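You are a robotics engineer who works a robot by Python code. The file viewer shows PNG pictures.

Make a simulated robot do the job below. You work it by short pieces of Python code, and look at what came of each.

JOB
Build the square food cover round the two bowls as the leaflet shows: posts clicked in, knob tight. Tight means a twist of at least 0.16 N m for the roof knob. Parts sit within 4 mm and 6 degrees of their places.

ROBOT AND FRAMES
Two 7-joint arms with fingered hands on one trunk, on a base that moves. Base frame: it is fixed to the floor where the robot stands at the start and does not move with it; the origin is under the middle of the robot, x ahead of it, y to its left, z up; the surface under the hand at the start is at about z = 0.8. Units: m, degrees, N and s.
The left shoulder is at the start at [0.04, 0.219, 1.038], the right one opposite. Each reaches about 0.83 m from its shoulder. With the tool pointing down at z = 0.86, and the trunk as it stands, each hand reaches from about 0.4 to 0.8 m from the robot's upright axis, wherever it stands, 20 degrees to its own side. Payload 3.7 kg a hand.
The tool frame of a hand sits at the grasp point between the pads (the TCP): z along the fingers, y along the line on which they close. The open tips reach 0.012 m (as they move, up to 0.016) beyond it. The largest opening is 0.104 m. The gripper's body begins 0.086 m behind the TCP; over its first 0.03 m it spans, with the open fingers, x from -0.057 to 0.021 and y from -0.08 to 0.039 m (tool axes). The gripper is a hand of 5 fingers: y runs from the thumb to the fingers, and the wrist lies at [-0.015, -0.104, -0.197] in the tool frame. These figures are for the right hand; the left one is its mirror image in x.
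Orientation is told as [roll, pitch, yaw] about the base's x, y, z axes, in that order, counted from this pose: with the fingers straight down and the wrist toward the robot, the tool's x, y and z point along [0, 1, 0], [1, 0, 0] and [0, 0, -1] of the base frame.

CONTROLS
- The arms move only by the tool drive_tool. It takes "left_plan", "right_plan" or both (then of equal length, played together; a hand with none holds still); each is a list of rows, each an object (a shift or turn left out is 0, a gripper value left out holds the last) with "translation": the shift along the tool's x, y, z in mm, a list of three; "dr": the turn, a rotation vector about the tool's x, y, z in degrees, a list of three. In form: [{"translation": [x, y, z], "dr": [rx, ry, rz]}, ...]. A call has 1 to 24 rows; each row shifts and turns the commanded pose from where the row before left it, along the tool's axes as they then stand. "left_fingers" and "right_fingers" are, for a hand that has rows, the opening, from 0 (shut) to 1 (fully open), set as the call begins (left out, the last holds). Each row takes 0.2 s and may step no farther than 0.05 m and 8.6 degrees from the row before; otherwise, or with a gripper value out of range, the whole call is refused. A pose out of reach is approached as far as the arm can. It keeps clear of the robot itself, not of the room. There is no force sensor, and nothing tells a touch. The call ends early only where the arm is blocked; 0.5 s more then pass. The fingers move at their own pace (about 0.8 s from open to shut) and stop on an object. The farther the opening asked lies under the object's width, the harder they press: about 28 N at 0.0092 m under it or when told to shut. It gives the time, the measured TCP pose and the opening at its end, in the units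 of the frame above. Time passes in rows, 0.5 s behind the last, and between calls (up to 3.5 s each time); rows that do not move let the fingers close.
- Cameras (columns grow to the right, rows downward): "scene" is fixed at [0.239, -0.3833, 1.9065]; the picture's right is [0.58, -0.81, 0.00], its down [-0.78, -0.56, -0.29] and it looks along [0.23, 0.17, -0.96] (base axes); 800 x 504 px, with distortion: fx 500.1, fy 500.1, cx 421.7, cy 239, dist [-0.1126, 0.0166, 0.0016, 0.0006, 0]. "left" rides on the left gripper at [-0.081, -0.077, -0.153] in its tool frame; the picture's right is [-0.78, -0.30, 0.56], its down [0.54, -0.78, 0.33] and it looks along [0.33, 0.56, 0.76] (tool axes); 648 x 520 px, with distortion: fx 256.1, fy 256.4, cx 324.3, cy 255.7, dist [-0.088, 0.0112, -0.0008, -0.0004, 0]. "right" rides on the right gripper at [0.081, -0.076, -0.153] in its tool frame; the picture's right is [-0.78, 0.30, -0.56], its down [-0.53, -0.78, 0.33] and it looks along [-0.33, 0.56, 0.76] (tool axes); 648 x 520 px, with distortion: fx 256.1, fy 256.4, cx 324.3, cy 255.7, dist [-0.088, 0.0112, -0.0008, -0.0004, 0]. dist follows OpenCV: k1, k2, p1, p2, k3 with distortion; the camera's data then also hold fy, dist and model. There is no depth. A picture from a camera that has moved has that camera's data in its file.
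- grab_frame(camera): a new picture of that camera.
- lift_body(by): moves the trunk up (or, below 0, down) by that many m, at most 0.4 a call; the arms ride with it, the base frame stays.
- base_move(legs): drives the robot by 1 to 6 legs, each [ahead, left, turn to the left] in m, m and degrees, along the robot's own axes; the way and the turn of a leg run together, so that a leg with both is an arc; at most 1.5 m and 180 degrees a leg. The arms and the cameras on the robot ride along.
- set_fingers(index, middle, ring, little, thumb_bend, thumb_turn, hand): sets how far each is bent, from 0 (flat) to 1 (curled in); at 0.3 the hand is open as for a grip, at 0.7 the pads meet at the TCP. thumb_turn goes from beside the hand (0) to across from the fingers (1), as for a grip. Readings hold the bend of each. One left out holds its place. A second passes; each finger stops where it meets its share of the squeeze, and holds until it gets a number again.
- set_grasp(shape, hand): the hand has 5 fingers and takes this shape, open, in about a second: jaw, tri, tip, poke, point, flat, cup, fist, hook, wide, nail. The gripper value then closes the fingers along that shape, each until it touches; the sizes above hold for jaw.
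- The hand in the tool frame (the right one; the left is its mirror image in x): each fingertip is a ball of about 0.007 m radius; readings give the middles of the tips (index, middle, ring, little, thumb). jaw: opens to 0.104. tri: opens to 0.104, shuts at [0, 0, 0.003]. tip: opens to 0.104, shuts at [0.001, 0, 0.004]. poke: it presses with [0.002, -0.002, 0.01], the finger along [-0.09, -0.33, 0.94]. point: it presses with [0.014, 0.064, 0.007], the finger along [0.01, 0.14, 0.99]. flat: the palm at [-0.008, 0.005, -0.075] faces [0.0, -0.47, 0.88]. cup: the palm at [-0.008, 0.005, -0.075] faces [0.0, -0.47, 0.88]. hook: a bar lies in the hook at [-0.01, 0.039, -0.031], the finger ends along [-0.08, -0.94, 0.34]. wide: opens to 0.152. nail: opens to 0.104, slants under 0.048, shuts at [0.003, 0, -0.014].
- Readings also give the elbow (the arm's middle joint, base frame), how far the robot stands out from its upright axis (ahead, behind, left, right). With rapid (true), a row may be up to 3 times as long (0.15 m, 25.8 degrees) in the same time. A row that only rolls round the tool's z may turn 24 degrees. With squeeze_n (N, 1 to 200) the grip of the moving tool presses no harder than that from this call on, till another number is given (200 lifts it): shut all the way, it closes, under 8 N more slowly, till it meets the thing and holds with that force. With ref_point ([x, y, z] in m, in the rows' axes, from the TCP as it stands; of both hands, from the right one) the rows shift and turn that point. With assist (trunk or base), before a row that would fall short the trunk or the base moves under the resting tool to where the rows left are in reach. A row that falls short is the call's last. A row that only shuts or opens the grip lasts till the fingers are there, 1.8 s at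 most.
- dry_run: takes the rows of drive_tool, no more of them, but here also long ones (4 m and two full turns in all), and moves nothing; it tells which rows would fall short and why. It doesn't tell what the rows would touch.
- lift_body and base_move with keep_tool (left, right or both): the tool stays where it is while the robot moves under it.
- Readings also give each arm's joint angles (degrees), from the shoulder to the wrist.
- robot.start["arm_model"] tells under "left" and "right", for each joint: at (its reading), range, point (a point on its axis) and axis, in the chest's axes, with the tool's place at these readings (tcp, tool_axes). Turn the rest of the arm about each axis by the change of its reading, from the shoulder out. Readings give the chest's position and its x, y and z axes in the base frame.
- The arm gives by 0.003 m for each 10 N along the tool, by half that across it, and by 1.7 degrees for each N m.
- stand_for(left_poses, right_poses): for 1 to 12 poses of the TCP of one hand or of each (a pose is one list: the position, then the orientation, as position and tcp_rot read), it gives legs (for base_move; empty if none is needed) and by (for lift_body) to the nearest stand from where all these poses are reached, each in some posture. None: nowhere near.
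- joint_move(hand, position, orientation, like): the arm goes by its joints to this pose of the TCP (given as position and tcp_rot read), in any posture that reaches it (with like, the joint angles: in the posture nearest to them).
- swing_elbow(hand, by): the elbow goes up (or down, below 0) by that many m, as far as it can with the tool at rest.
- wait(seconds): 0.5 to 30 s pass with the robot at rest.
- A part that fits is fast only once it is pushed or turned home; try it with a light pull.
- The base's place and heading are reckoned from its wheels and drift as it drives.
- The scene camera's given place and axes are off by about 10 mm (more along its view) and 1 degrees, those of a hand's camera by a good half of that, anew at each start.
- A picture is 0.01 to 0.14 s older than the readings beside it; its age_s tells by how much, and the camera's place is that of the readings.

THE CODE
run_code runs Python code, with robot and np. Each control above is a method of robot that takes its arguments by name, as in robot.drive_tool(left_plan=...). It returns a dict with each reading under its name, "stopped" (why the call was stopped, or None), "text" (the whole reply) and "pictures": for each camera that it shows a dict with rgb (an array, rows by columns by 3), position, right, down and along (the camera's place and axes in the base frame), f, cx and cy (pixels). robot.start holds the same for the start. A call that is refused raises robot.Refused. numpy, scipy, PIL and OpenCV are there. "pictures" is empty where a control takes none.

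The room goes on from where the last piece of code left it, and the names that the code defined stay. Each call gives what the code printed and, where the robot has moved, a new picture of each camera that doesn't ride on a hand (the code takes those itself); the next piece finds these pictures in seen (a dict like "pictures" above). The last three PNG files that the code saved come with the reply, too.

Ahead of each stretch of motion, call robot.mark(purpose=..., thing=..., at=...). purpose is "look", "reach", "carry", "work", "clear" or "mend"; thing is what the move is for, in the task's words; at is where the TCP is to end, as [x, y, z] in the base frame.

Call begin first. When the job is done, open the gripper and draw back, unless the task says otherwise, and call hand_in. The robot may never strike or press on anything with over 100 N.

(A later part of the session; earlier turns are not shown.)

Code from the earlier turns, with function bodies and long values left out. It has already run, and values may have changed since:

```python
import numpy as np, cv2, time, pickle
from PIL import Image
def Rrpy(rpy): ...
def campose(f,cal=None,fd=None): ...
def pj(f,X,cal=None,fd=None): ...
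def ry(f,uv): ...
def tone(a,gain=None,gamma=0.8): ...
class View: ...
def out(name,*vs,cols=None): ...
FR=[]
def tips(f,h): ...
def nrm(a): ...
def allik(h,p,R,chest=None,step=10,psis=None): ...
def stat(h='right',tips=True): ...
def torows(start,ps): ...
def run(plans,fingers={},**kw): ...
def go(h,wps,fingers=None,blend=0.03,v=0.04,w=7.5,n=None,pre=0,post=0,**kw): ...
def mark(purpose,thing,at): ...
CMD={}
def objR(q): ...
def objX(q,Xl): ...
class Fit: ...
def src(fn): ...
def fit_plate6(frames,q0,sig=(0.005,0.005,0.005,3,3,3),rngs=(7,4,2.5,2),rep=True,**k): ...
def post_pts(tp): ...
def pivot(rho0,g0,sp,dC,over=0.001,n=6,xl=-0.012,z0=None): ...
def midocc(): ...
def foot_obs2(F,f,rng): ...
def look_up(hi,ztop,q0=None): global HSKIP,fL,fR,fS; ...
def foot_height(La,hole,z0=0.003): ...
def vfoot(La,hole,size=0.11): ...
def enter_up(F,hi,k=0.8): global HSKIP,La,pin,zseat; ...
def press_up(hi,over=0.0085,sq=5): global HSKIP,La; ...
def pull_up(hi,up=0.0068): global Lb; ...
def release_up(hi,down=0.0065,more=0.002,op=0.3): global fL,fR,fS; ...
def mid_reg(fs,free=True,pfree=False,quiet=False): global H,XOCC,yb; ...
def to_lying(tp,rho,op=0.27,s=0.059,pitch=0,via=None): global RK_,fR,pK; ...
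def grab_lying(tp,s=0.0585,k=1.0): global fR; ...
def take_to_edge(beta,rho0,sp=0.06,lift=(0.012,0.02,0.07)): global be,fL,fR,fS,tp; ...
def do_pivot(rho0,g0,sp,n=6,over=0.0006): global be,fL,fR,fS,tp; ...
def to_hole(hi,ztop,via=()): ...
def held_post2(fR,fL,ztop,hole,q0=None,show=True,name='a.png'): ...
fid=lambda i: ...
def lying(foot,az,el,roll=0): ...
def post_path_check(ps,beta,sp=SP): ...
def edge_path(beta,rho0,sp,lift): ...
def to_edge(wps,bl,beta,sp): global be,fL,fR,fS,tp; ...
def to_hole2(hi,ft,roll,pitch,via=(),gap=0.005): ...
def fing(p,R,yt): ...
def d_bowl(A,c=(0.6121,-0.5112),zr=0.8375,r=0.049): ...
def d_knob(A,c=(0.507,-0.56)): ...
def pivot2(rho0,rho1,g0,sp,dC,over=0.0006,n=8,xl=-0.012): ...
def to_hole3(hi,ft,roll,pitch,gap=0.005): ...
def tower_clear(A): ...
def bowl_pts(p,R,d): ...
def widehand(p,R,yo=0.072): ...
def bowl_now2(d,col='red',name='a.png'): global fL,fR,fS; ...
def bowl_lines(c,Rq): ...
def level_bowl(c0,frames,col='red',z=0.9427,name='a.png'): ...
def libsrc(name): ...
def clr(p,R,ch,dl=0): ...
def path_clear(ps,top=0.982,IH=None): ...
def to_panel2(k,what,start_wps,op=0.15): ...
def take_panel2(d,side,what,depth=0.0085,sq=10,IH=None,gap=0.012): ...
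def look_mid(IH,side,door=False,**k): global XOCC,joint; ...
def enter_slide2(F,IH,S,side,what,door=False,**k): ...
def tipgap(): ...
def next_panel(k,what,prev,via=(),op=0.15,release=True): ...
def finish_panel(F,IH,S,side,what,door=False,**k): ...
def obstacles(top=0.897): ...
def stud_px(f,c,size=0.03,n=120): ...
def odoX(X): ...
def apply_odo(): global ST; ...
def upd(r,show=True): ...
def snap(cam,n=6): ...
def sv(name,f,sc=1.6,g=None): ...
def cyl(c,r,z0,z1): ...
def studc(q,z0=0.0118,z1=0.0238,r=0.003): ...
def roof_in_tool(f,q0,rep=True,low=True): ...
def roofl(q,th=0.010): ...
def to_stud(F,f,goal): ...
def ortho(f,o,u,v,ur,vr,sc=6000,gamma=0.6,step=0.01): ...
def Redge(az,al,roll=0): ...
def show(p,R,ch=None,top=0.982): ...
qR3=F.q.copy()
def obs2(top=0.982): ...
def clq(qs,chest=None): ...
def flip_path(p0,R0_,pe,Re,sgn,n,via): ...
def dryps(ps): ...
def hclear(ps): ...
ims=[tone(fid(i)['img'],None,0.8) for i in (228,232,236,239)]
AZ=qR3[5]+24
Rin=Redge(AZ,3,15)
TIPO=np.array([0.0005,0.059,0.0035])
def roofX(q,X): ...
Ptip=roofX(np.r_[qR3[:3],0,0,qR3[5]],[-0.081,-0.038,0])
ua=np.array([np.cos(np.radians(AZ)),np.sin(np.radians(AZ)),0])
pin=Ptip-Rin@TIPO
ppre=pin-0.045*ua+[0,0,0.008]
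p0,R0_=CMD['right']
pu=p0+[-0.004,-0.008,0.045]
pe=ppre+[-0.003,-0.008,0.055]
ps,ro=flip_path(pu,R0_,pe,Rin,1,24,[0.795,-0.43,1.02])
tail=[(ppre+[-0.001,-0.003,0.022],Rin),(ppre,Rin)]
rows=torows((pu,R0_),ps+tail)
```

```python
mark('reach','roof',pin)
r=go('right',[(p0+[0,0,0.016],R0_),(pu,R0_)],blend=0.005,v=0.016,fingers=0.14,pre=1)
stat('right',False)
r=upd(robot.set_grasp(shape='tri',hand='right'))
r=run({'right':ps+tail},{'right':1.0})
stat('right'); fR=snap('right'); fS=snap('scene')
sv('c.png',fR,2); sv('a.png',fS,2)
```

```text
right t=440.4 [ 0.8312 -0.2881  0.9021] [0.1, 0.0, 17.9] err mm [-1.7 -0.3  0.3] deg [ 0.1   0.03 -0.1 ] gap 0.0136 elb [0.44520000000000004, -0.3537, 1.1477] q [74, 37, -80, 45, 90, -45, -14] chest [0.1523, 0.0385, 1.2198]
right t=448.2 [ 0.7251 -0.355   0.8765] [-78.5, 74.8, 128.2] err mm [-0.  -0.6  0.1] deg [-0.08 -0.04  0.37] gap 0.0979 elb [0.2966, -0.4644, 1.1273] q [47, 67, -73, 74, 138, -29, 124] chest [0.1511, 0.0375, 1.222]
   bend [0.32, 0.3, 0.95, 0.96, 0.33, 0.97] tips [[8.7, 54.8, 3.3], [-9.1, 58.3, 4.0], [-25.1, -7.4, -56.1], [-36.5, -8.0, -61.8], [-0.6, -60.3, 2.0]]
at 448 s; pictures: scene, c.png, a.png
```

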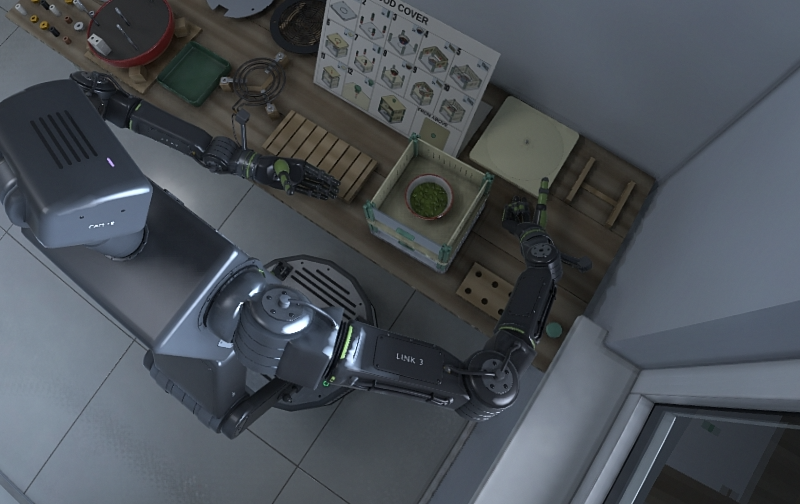

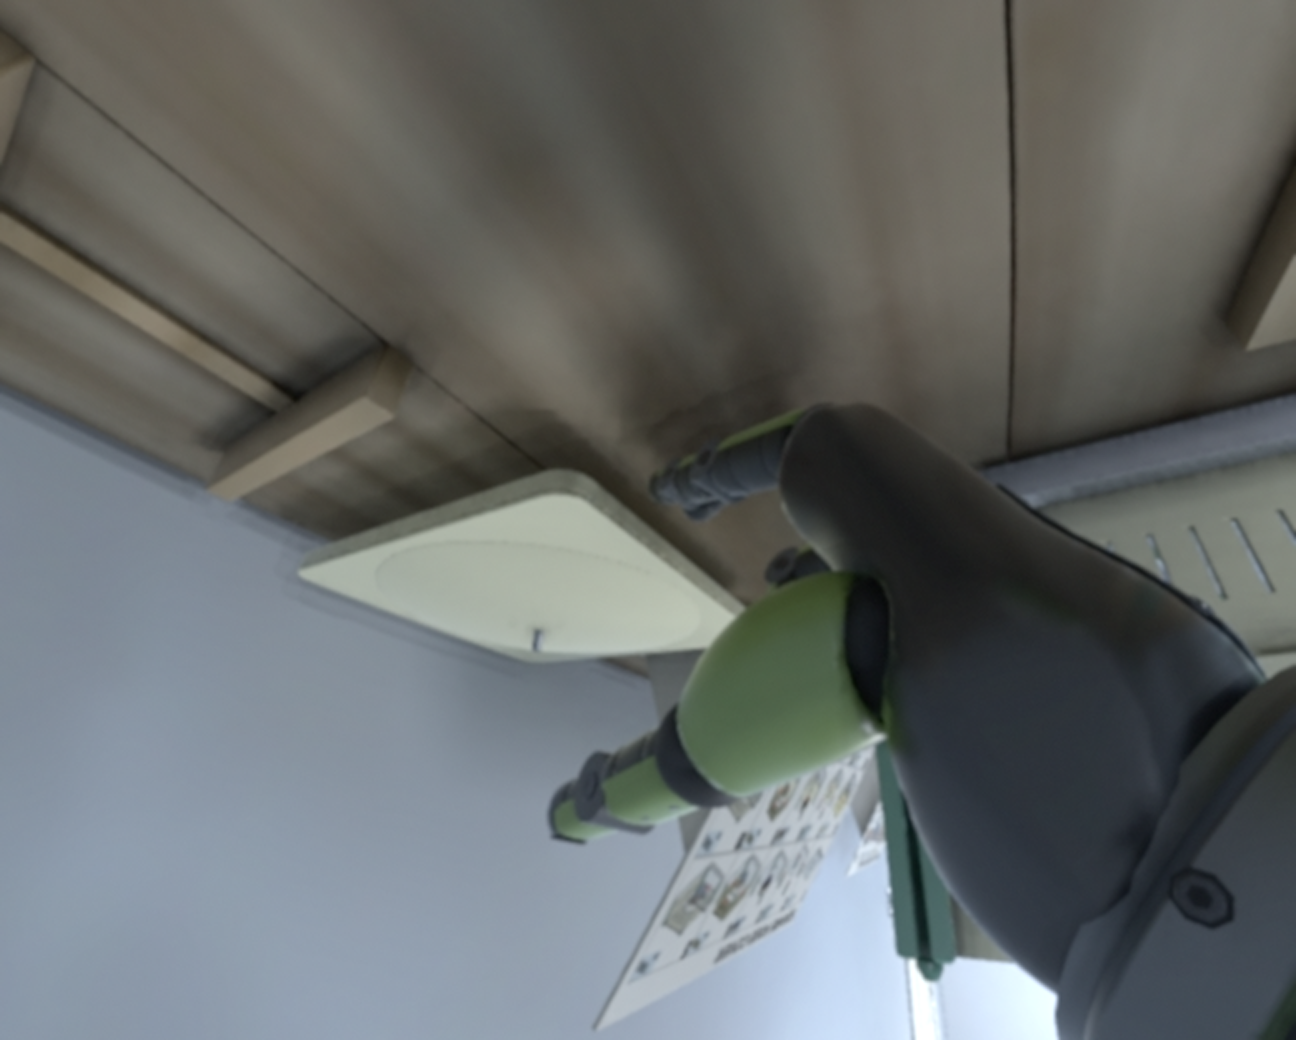

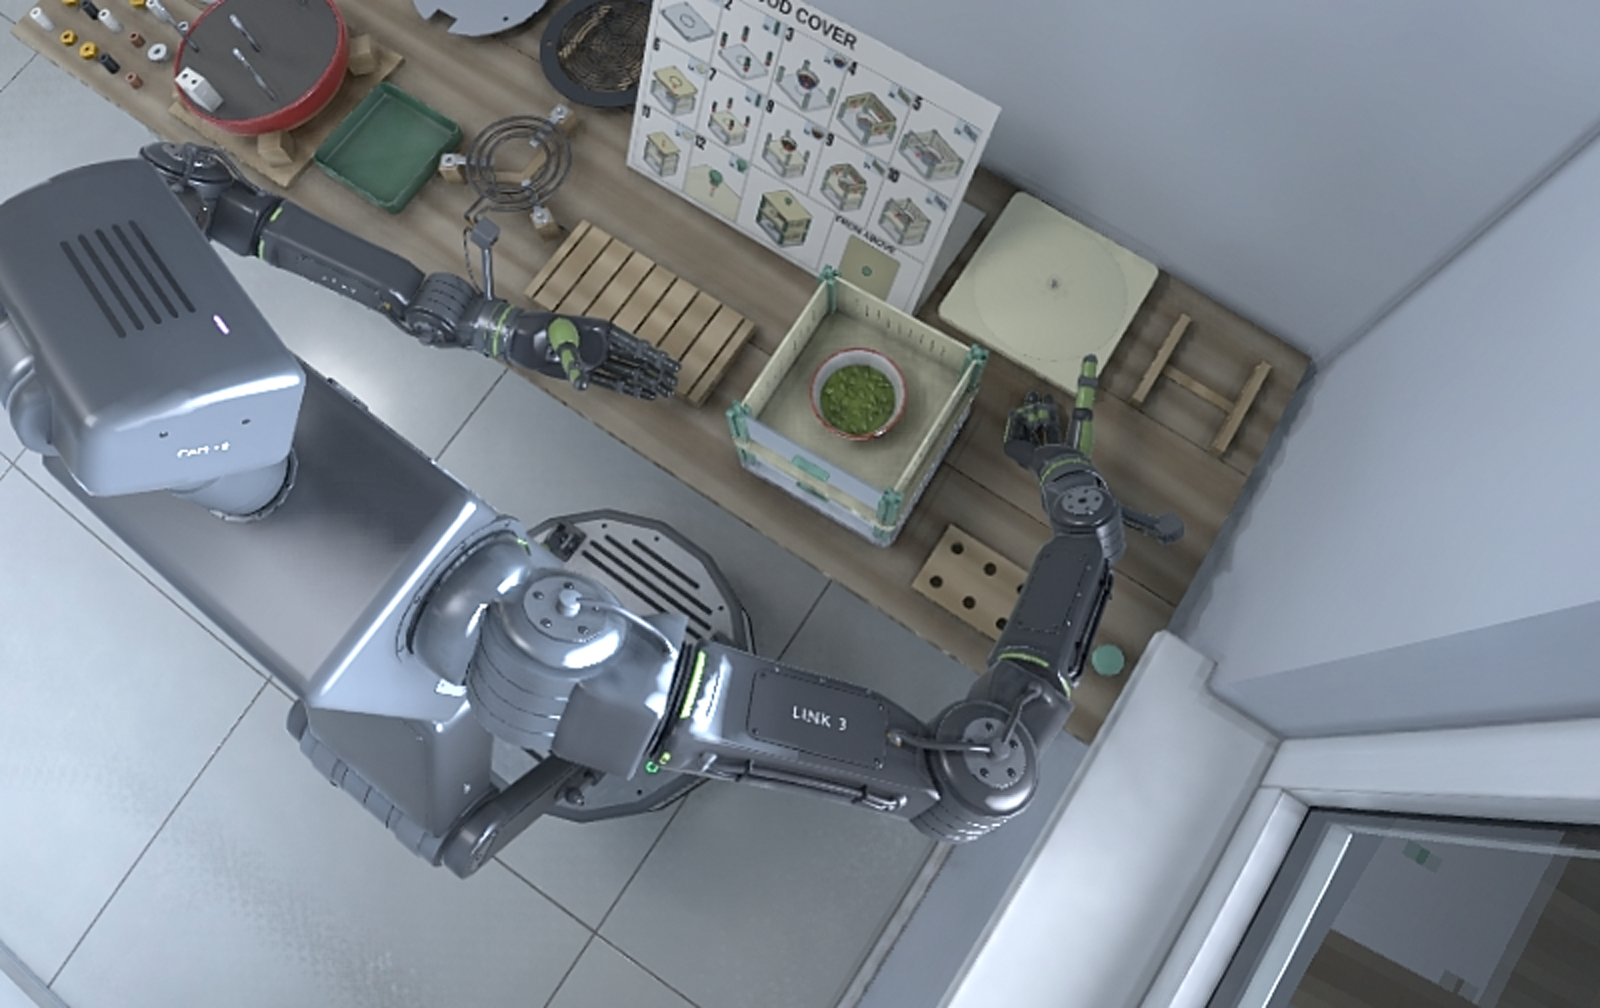

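```python
print(libsrc('edge_search')[1] if libsrc('edge_search') else ''); 
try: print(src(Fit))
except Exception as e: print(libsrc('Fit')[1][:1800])
F=fit_plate6([fR],qR3,th=0.010,holes=False,ring=False,rngs=(4,2.5,2,2))
FS_=fit_plate6([fS],qR3,th=0.010,holes=False,ring=False)
v=View(fR,F.q[:3]+[-0.05,-0.04,0],0.30,N=1700,gamma=0.7,asp=0.55).lines(roofl(F.q)).lines(studc(F.q)).ball(tips(fR,'right')[[0,1,4]],0.0065)
out('a.png',v)
```

```text
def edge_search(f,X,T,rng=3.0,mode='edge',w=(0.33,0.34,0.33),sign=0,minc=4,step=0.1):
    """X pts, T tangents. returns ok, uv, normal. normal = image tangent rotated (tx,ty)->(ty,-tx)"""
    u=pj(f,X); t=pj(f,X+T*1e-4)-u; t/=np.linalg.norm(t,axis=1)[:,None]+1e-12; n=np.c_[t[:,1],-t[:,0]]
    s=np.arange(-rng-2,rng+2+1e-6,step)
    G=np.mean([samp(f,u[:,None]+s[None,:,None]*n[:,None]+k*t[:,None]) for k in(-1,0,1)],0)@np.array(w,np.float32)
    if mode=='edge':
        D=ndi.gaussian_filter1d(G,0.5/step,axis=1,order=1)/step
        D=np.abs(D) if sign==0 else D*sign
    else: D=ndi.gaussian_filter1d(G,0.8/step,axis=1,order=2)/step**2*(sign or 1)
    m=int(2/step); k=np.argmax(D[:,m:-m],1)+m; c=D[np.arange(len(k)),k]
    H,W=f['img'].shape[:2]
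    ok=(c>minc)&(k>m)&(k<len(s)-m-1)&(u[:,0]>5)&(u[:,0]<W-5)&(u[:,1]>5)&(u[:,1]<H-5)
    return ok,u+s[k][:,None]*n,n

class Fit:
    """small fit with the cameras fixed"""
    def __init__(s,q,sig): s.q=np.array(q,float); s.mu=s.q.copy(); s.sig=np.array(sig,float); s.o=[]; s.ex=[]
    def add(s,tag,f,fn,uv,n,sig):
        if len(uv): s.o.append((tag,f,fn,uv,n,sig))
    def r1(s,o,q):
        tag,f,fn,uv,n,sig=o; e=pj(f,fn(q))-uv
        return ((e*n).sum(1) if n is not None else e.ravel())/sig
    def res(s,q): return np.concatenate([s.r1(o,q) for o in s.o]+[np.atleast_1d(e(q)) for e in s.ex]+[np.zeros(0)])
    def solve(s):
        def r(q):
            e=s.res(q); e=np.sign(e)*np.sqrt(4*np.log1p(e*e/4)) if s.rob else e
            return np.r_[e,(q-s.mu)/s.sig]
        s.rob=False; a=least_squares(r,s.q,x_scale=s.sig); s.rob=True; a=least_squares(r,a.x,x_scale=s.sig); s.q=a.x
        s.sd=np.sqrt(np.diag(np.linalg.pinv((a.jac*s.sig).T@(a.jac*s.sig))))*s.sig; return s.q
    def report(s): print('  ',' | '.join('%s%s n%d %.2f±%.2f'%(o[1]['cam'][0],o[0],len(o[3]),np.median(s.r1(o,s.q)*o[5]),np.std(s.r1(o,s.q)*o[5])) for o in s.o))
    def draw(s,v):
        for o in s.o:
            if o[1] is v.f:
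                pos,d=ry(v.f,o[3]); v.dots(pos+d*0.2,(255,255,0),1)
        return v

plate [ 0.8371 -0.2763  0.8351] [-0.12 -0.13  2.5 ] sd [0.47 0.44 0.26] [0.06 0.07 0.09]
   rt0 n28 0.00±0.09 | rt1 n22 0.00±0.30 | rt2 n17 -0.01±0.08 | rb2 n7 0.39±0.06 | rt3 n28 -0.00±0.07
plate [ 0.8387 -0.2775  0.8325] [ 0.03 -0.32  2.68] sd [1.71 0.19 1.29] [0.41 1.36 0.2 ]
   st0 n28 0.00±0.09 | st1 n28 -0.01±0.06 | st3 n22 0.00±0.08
at 448 s; pictures: a.png
```

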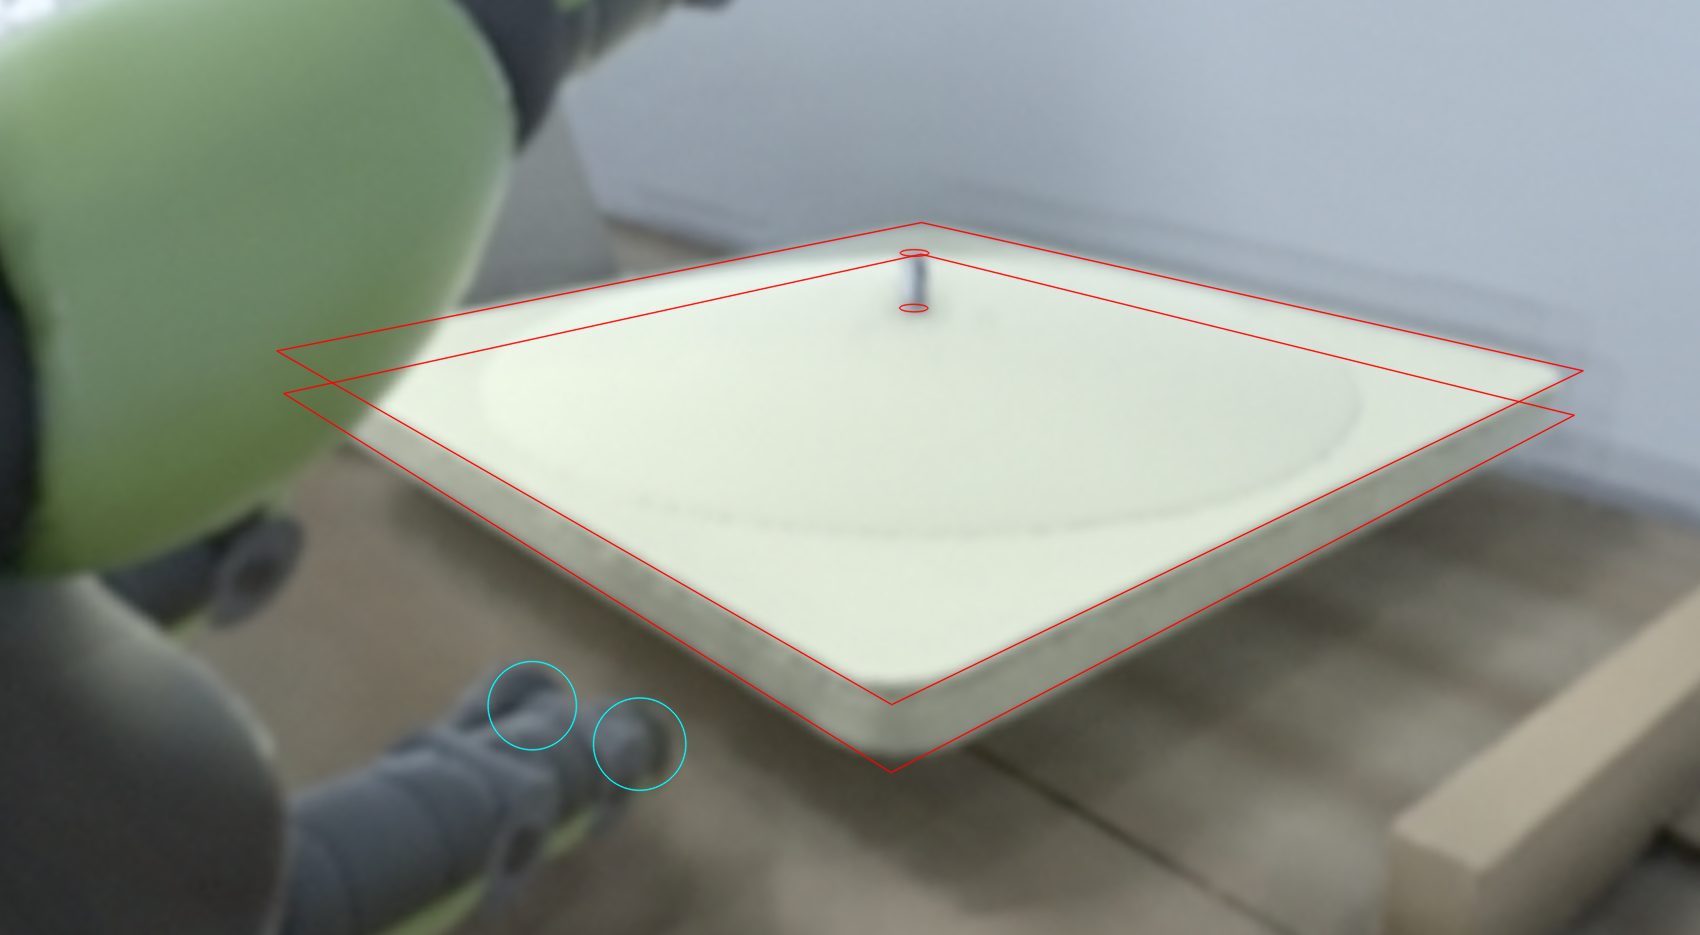

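```python
def roof_fit(f,q0,rngs=(5,3,2,2),rep=True): return fit_plate6([f],q0,th=0.010,holes=False,ring=False,rngs=rngs,rep=rep)
def tips_in_roof(f,q):
    T=(tips(f,'right')[[0,1,4]]-q[:3])@objR(q)*1000
    print('tips in roof frame (depth from near edge, y, z over top):',[[round(t[0]+100.3,1),round(t[1],1),round(t[2],1)] for t in T]); return T
tips_in_roof(fR,F.q)
Rin=Redge(AZ,3,24); TI=np.array([0.0087,0.0548,0.0033]); TM=np.array([-0.0091,0.0583,0.004])
def cmd_for(F,f,R,Xroof,Xtool):
    qq=np.r_[F.q[:3],0,0,F.q[5]]; goal=roofX(qq,Xroof)-R@Xtool
    return CMD['right'][0]+goal-f['tp']
pin=cmd_for(F,fR,Rin,[-0.1003+0.0225,-0.0455,-0.0241],TI)
p1=pin-0.026*ua
print(pin,p1,CMD['right'][0],hclear([(p1,Rin)]))
r=go('right',[(p1-0.008*ua+[0,0,0.003],Rin),(p1,Rin)],blend=0.004,v=0.01,w=5)
stat('right'); fR=snap('right'); F=roof_fit(fR,F.q); tips_in_roof(fR,F.q)
v=View(fR,F.q[:3]+[-0.095,-0.045,-0.015],0.14,N=1400,gamma=0.6,asp=0.6).lines(roofl(F.q)).ball(tips(fR,'right')[[0,1]],0.0065)
out('a.png',v)
```

```text
tips in roof frame (depth from near edge, y, z over top): [[np.float64(-17.1), np.float64(-68.4), np.float64(-13.8)], [np.float64(-23.9), np.float64(-51.6), np.float64(-12.6)], [np.float64(-4.0), np.float64(-85.4), np.float64(99.7)]]
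[ 0.7674 -0.3376  0.8646] [ 0.7442 -0.3493  0.8646] [ 0.7251 -0.3544  0.8764] {'tower': (18, 0), 'table': (-5, 0), 'sill': (61, 0), 'wall': (58, 0), 'back': (186, 0), 'leaf': (144, 0), 'roof': (-12, 0)}
right t=449.5 [ 0.7438 -0.3482  0.8663] [-82.8, 66.0, 123.6] err mm [-0.4  1.1  1.7] deg [-0.11 -0.15  0.29] gap 0.0979 elb [0.3211, -0.4476, 1.1096] q [47, 60, -71, 63, 144, -38, 123] chest [0.1512, 0.0377, 1.2216]
   bend [0.32, 0.3, 0.95, 0.96, 0.33, 0.97] tips [[8.7, 54.8, 3.3], [-9.1, 58.3, 4.0], [-25.1, -7.4, -56.1], [-36.5, -8.0, -61.8], [-0.6, -60.3, 2.0]]
plate [ 0.8363 -0.2772  0.8364] [-0.17 -0.07  2.56] sd [0.51 0.56 0.23] [0.06 0.07 0.12]
   rt0 n28 -0.00±0.07 | rt1 n20 -0.00±0.14 | rt2 n13 -0.00±0.10 | rb2 n4 0.41±0.04 | rt3 n27 -0.01±0.09
tips in roof frame (depth from near edge, y, z over top): [[np.float64(-0.7), np.float64(-53.6), np.float64(-23.9)], [np.float64(-7.2), np.float64(-37.1), np.float64(-19.9)], [np.float64(19.0), np.float64(-86.7), np.float64(84.9)]]
at 449 s; pictures: scene, a.png
```

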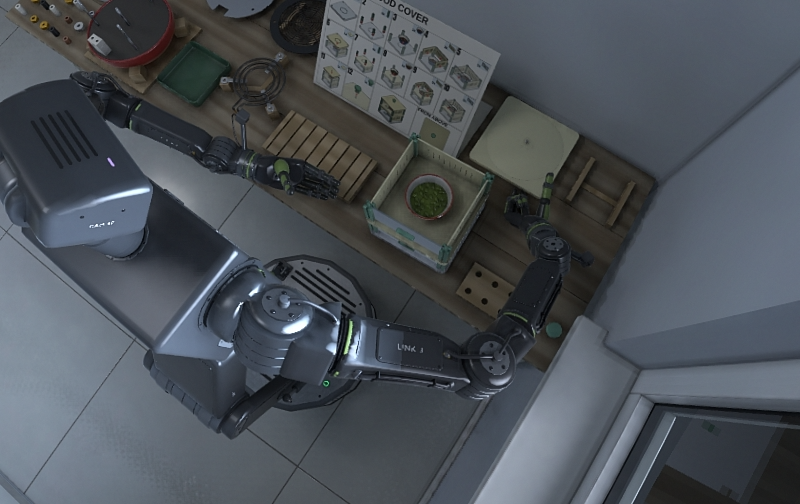

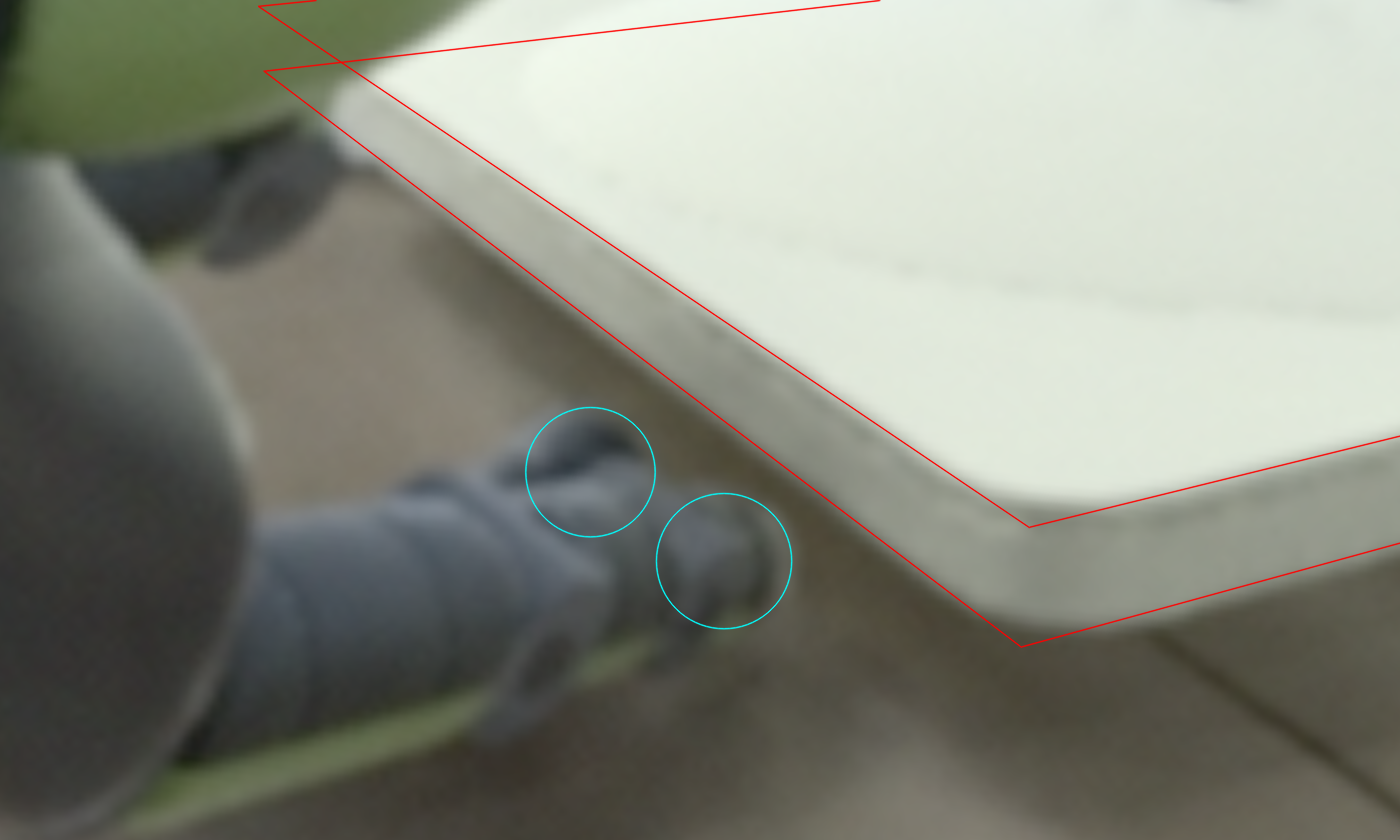

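```python
qpre=F.q.copy()
p=CMD['right'][0]+0.027*ua+[0,0,-0.0003]
r=go('right',[(p,Rin)],v=0.008)
stat('right'); fR=snap('right'); F=roof_fit(fR,F.q); tips_in_roof(fR,F.q); fS=snap('scene'); FS2=fit_plate6([fS],FS_.q,th=0.010,holes=False,ring=False)
v=View(fR,F.q[:3]+[-0.085,-0.045,-0.015],0.16,N=1400,gamma=0.6,asp=0.6).lines(roofl(F.q)).ball(tips(fR,'right')[[0,1]],0.0065)
out('a.png',v)
```

```text
right t=451.7 [ 0.7695 -0.3363  0.8656] [-82.8, 66.0, 123.6] err mm [1.2 0.9 1.3] deg [-0.11 -0.15  0.29] gap 0.101 elb [0.3448, -0.4315, 1.1016] q [50, 56, -72, 58, 142, -40, 125] chest [0.1513, 0.0377, 1.2216]
   bend [0.32, 0.3, 0.95, 0.96, 0.3, 0.97] tips [[8.5, 58.2, 2.9], [-9.1, 58.3, 4.0], [-25.1, -7.4, -56.1], [-36.5, -8.0, -61.8], [-0.6, -60.3, 2.0]]
plate [ 0.8434 -0.2734  0.8364] [-0.12 -0.08  2.65] sd [0.53 0.58 0.26] [0.07 0.08 0.13]
   rt0 n27 -0.00±0.09 | rt1 n17 -0.00±0.17 | rt2 n9 0.00±0.12 | rt3 n27 -0.00±0.08
tips in roof frame (depth from near edge, y, z over top): [[np.float64(17.0), np.float64(-45.0), np.float64(-27.5)], [np.float64(11.7), np.float64(-29.7), np.float64(-20.5)], [np.float64(37.9), np.float64(-79.3), np.float64(84.4)]]
plate [ 0.8445 -0.2739  0.8319] [ 0.04 -0.73  2.68] sd [1.87 0.29 1.57] [0.51 1.81 0.3 ]
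   st0 n28 0.00±0.08 | st1 n28 -0.00±0.06 | st3 n15 -0.00±0.07
at 452 s; pictures: scene, a.png
```

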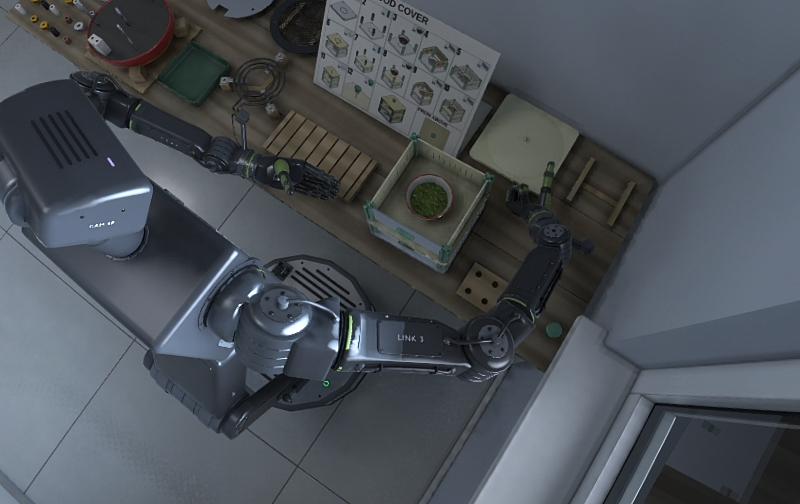

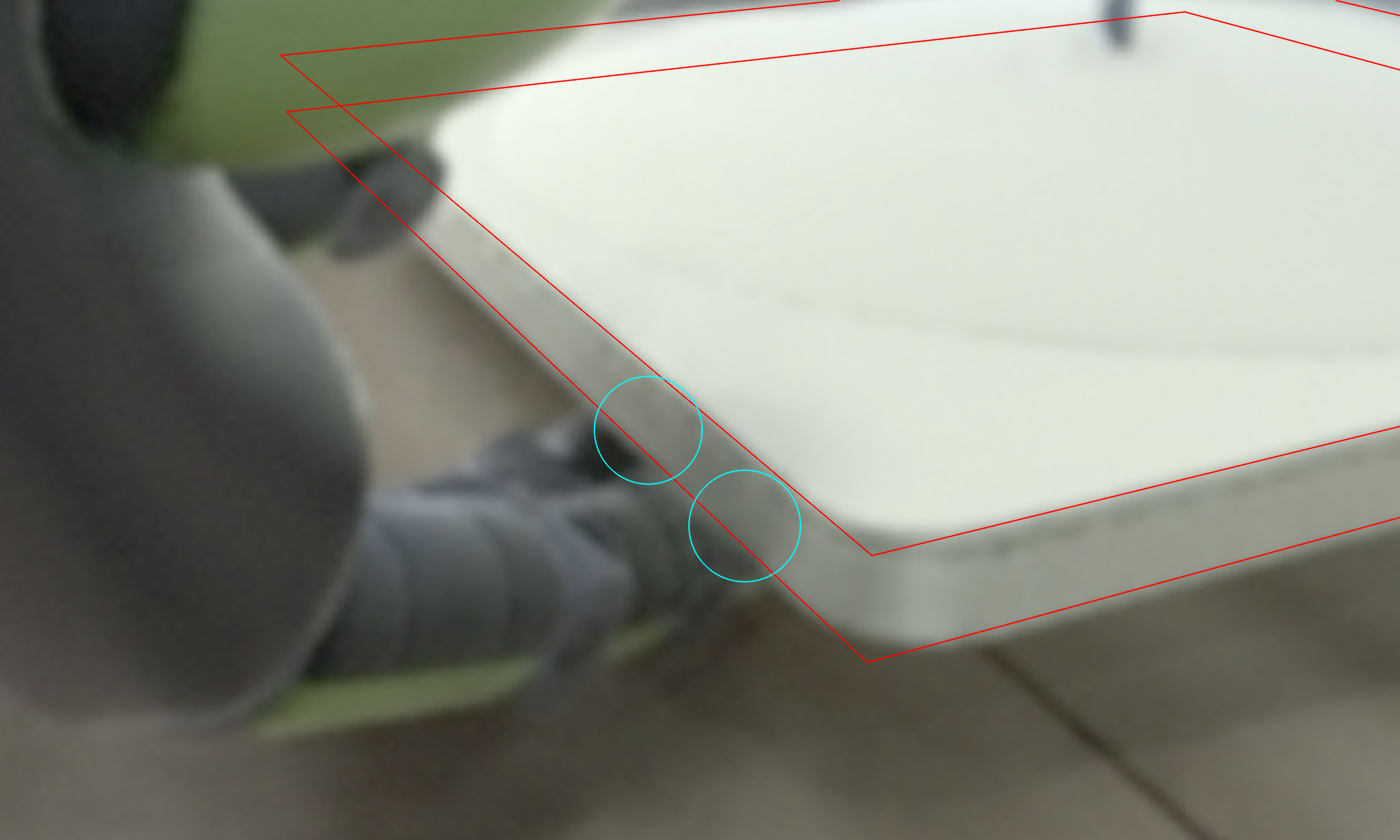

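```python
def inplane(f,uv,x):
    pos,d=ry(f,np.array(uv,float).reshape(-1,2)); pt=(pos-f['tp'])@f['tR']; dt=d@f['tR']; t=(x-pt[0])/dt[:,0]; return (pt+t[:,None]*dt)*1000
fprev=[f for f in FR if f['cam']=='right'][-2]
ims=[]
for f in (fprev,fR):
    ims.append(ortho(f,f['tp']+f['tR'][:,0]*0.0165,f['tR'][:,2],f['tR'][:,1],(-0.09,0.04),(0.02,0.09),sc=12000,gamma=0.5,step=0.005))
Image.fromarray(np.vstack(ims)).save('a.png')
Rr=objR(F.q); o=(roofX(F.q,[-0.1003,-0.045,-0.0103])-fR['tp'])@fR['tR']*1000; print('edge pt tool',o.round(1),'edge dir',(Rr[:,1]@fR['tR']).round(3),'normal',(Rr[:,2]@fR['tR']).round(3))
```

```text
edge pt tool [ -4.6  46.1 -13.5] edge dir [-0.841  0.351  0.412] normal [-0.406 -0.913 -0.051]
at 452 s; pictures: a.png
```

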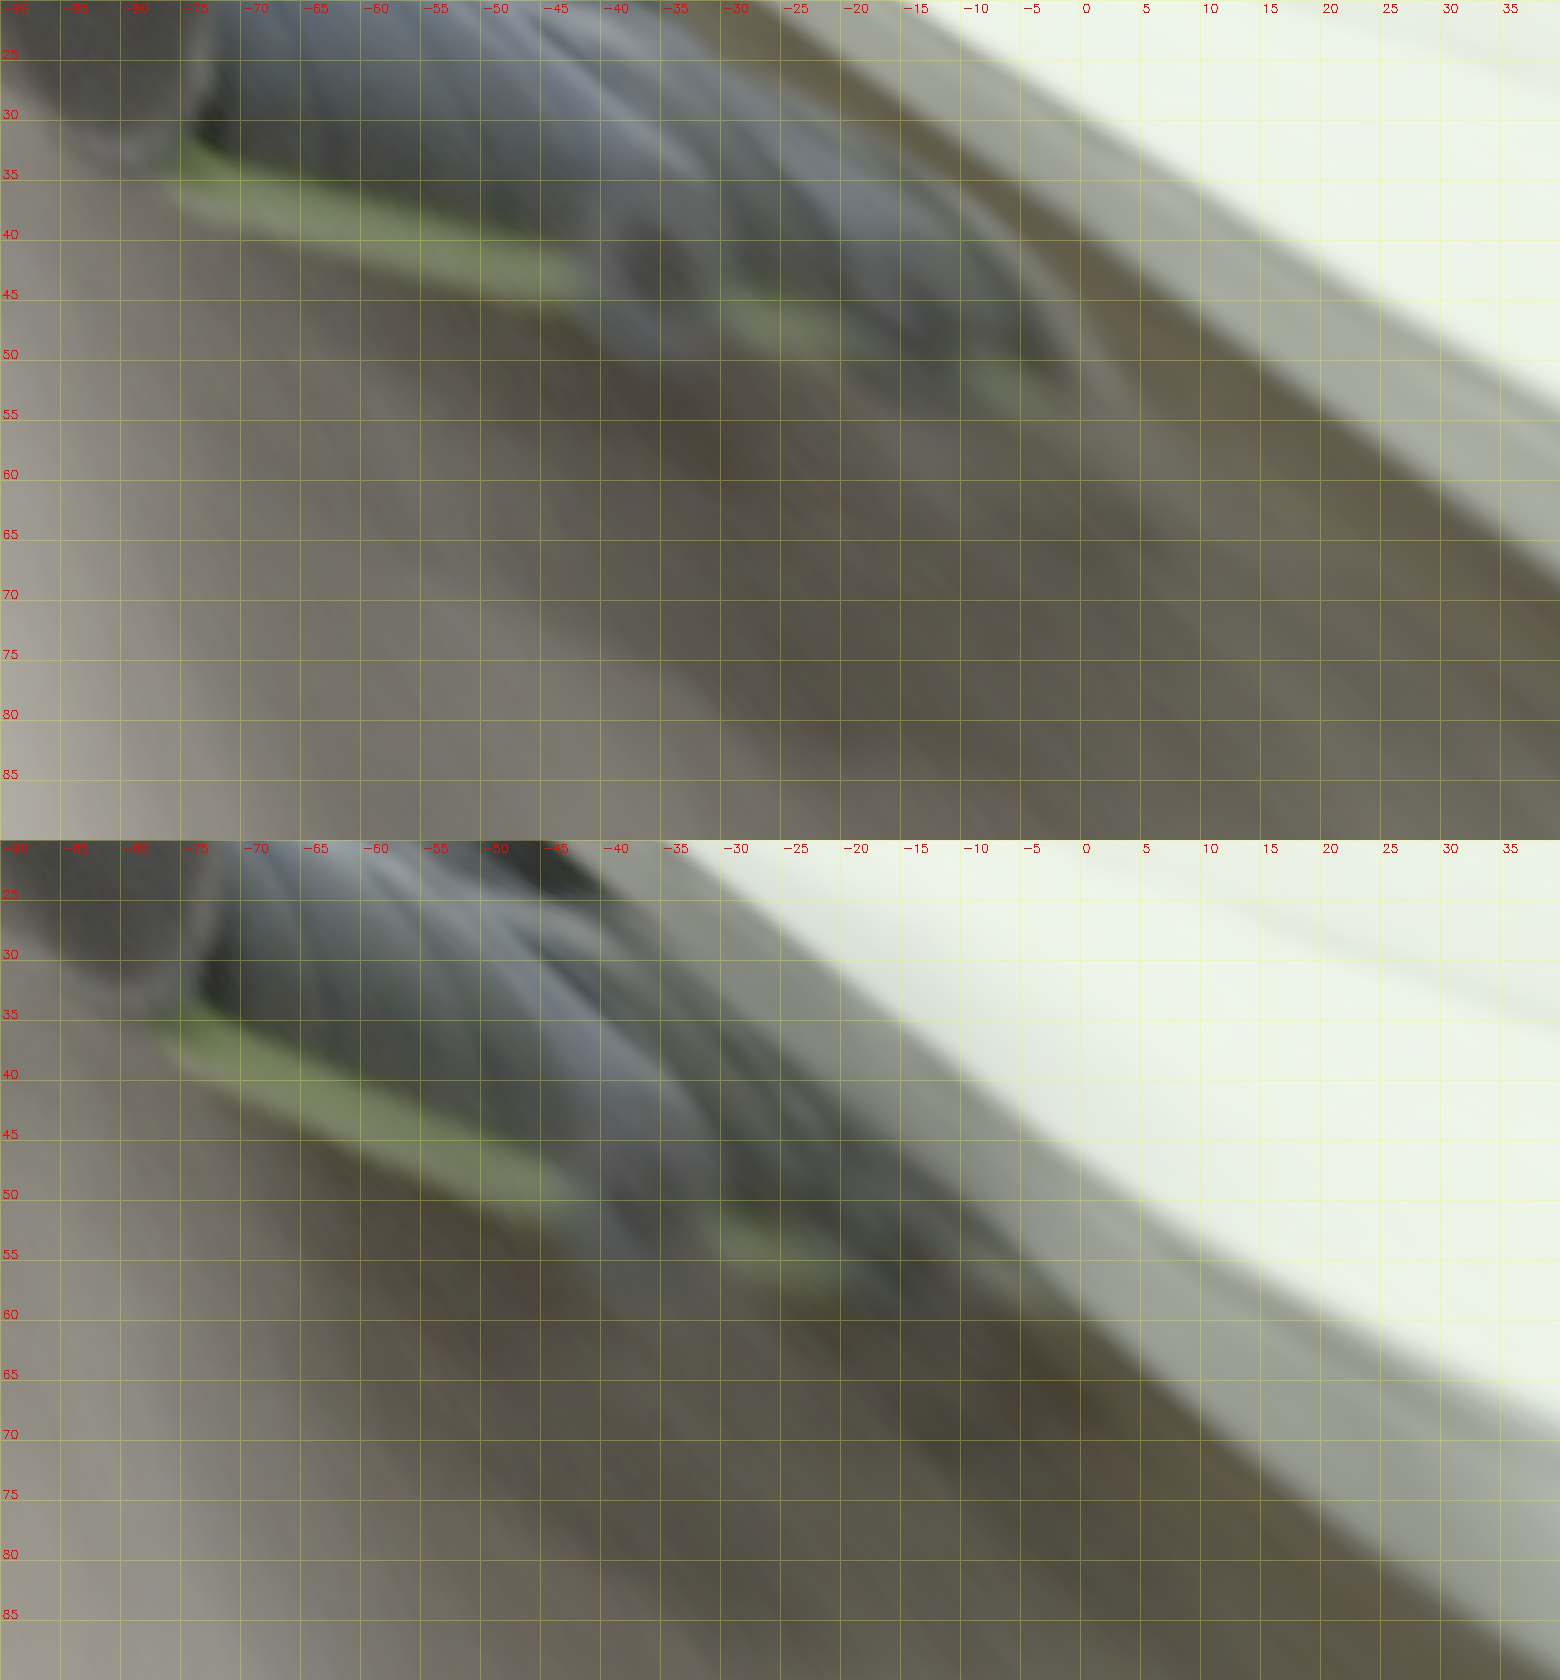

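```python
p=CMD['right'][0]+0.0072*nrm(np.array([np.cos(0.3),np.sin(0.3),0]))+[0,0,0.0005]
r=go('right',[(p,Rin)],v=0.004)
stat('right'); fR=snap('right'); F=roof_fit(fR,F.q); tips_in_roof(fR,F.q); fS=snap('scene'); FS2=fit_plate6([fS],FS2.q,th=0.010,holes=False,ring=False)
v=View(fR,F.q[:3]+[-0.085,-0.045,-0.015],0.16,N=1400,gamma=0.6,asp=0.6).lines(roofl(F.q)).ball(tips(fR,'right')[[0,1]],0.0065)
out('a.png',v)
```

```text
right t=452.6 [ 0.7751 -0.3344  0.8665] [-82.9, 66.0, 123.5] err mm [-0.1  0.6  1.7] deg [-0.09 -0.18  0.29] gap 0.101 elb [0.351, -0.4273, 1.0996] q [51, 54, -72, 56, 141, -40, 125] chest [0.1515, 0.0377, 1.2216]
   bend [0.32, 0.3, 0.95, 0.96, 0.3, 0.97] tips [[8.5, 58.2, 2.9], [-9.1, 58.3, 4.0], [-25.1, -7.4, -56.1], [-36.5, -8.0, -61.8], [-0.6, -60.3, 2.0]]
plate [ 0.8432 -0.2719  0.8358] [-0.16  0.    2.56] sd [0.5  0.56 0.26] [0.06 0.08 0.13]
   rt0 n28 -0.01±0.10 | rt1 n17 0.02±0.14 | rt2 n7 -0.01±0.07 | rt3 n27 -0.01±0.08
tips in roof frame (depth from near edge, y, z over top): [[np.float64(23.0), np.float64(-45.0), np.float64(-26.2)], [np.float64(17.7), np.float64(-29.7), np.float64(-19.2)], [np.float64(43.7), np.float64(-79.3), np.float64(85.7)]]
plate [ 0.8452 -0.274   0.8318] [ 0.19 -0.13  2.78] sd [1.89 0.32 1.68] [0.51 1.89 0.31]
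   st0 n28 -0.01±0.08 | st1 n28 0.00±0.06 | st3 n14 -0.01±0.07
at 453 s; pictures: scene, a.png
```

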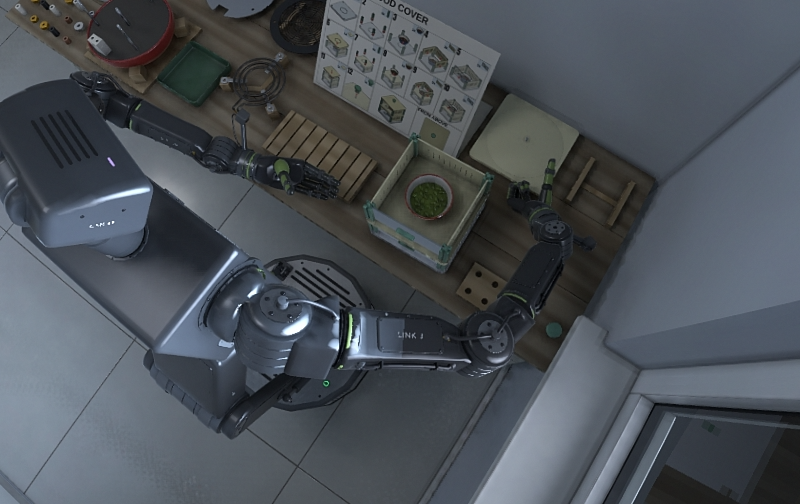

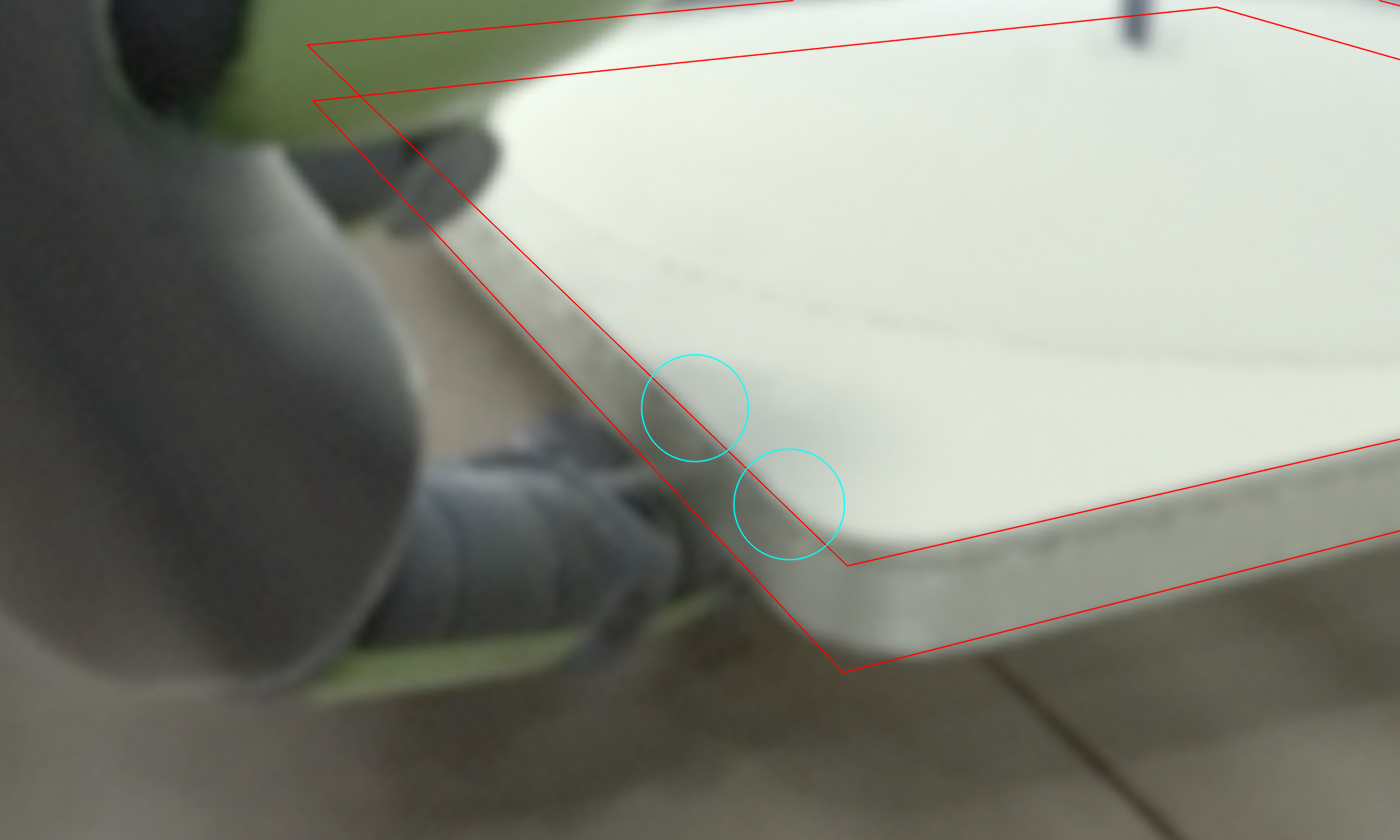

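```python
qflat=F.q.copy(); off=CMD['right'][0]-fR['tp']
TMID=np.array([-0.0003,0.0583,0.0035]); P0=CMD['right'][0]+Rin@TMID
ps=[]
for t in (0.3,0.68,1.0):
    R=Redge(AZ,3-1*t,24-18*t); ps.append((P0+[0,0,0.0065*t]-R@TMID,R))
print([p.round(4) for p,R in ps],hclear(ps))
mark('reach','roof',ps[-1][0]-[0,0,0.014])
r=run({'right':ps})
R2=Redge(AZ,0,5); p2=P0+[0,0,0.0305]-R2@np.array([0,0.023,0.004])
print(p2.round(4))
r=go('right',[(p2,R2)],n=3,fingers=0.30)
stat('right'); fR=snap('right'); fS=snap('scene')
q0=qflat+[0.002,0,0.012,0,10,0]
sv('c.png',fR,2)
F=fit_plate6([fR],q0,sig=(0.01,0.01,0.01,5,5,5),th=0.010,holes=False,ring=False,rngs=(10,7,4,2.5,2)); tips_in_roof(fR,F.q)
v=View(fR,F.q[:3]+[-0.05,-0.04,0],0.30,N=1700,gamma=0.7,asp=0.55).lines(roofl(F.q)).lines(studc(F.q)).ball(tips(fR,'right')[[0,1,4]],0.0065)
out('a.png',v)
```

```text
[array([ 0.7727, -0.3306,  0.8688]), array([ 0.7695, -0.3247,  0.8731]), array([ 0.7666, -0.3197,  0.8761])] {'tower': (7, 2), 'table': (-4, 0), 'sill': (96, 0), 'wall': (81, 0), 'back': (160, 0), 'leaf': (119, 2), 'roof': (-32, 0)}
[ 0.7624 -0.3169  0.865 ]
right t=454.6 [ 0.763  -0.3167  0.8673] [-88.4, 84.8, 118.4] err mm [0.6 0.2 2.3] deg [0.11 0.22 0.08] gap 0.0724 elb [0.3267, -0.4438, 1.1123] q [50, 60, -77, 73, 128, -17, 127] chest [0.1523, 0.0389, 1.2203]
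   bend [0.3, 0.38, 0.95, 0.96, 0.48, 1.0] tips [[8.0, 57.9, 3.2], [-8.9, 49.7, 4.0], [-25.1, -7.4, -56.1], [-36.5, -8.0, -61.8], [0.3, -29.9, 2.1]]
plate [ 0.8474 -0.2706  0.8436] [-0.17  6.69  1.75] sd [1.14 0.8  0.71] [0.1  0.19 0.2 ]
   rt0 n27 -0.03±0.45 | rt1 n7 0.07±0.14 | rb2 n7 0.03±0.14 | rt3 n15 0.10±0.46 | rb3 n9 -0.71±0.96
tips in roof frame (depth from near edge, y, z over top): [[np.float64(23.1), np.float64(-44.7), np.float64(-44.0)], [np.float64(15.9), np.float64(-29.8), np.float64(-35.0)], [np.float64(12.1), np.float64(-45.3), np.float64(43.5)]]
at 456 s; pictures: scene, c.png, a.png
```

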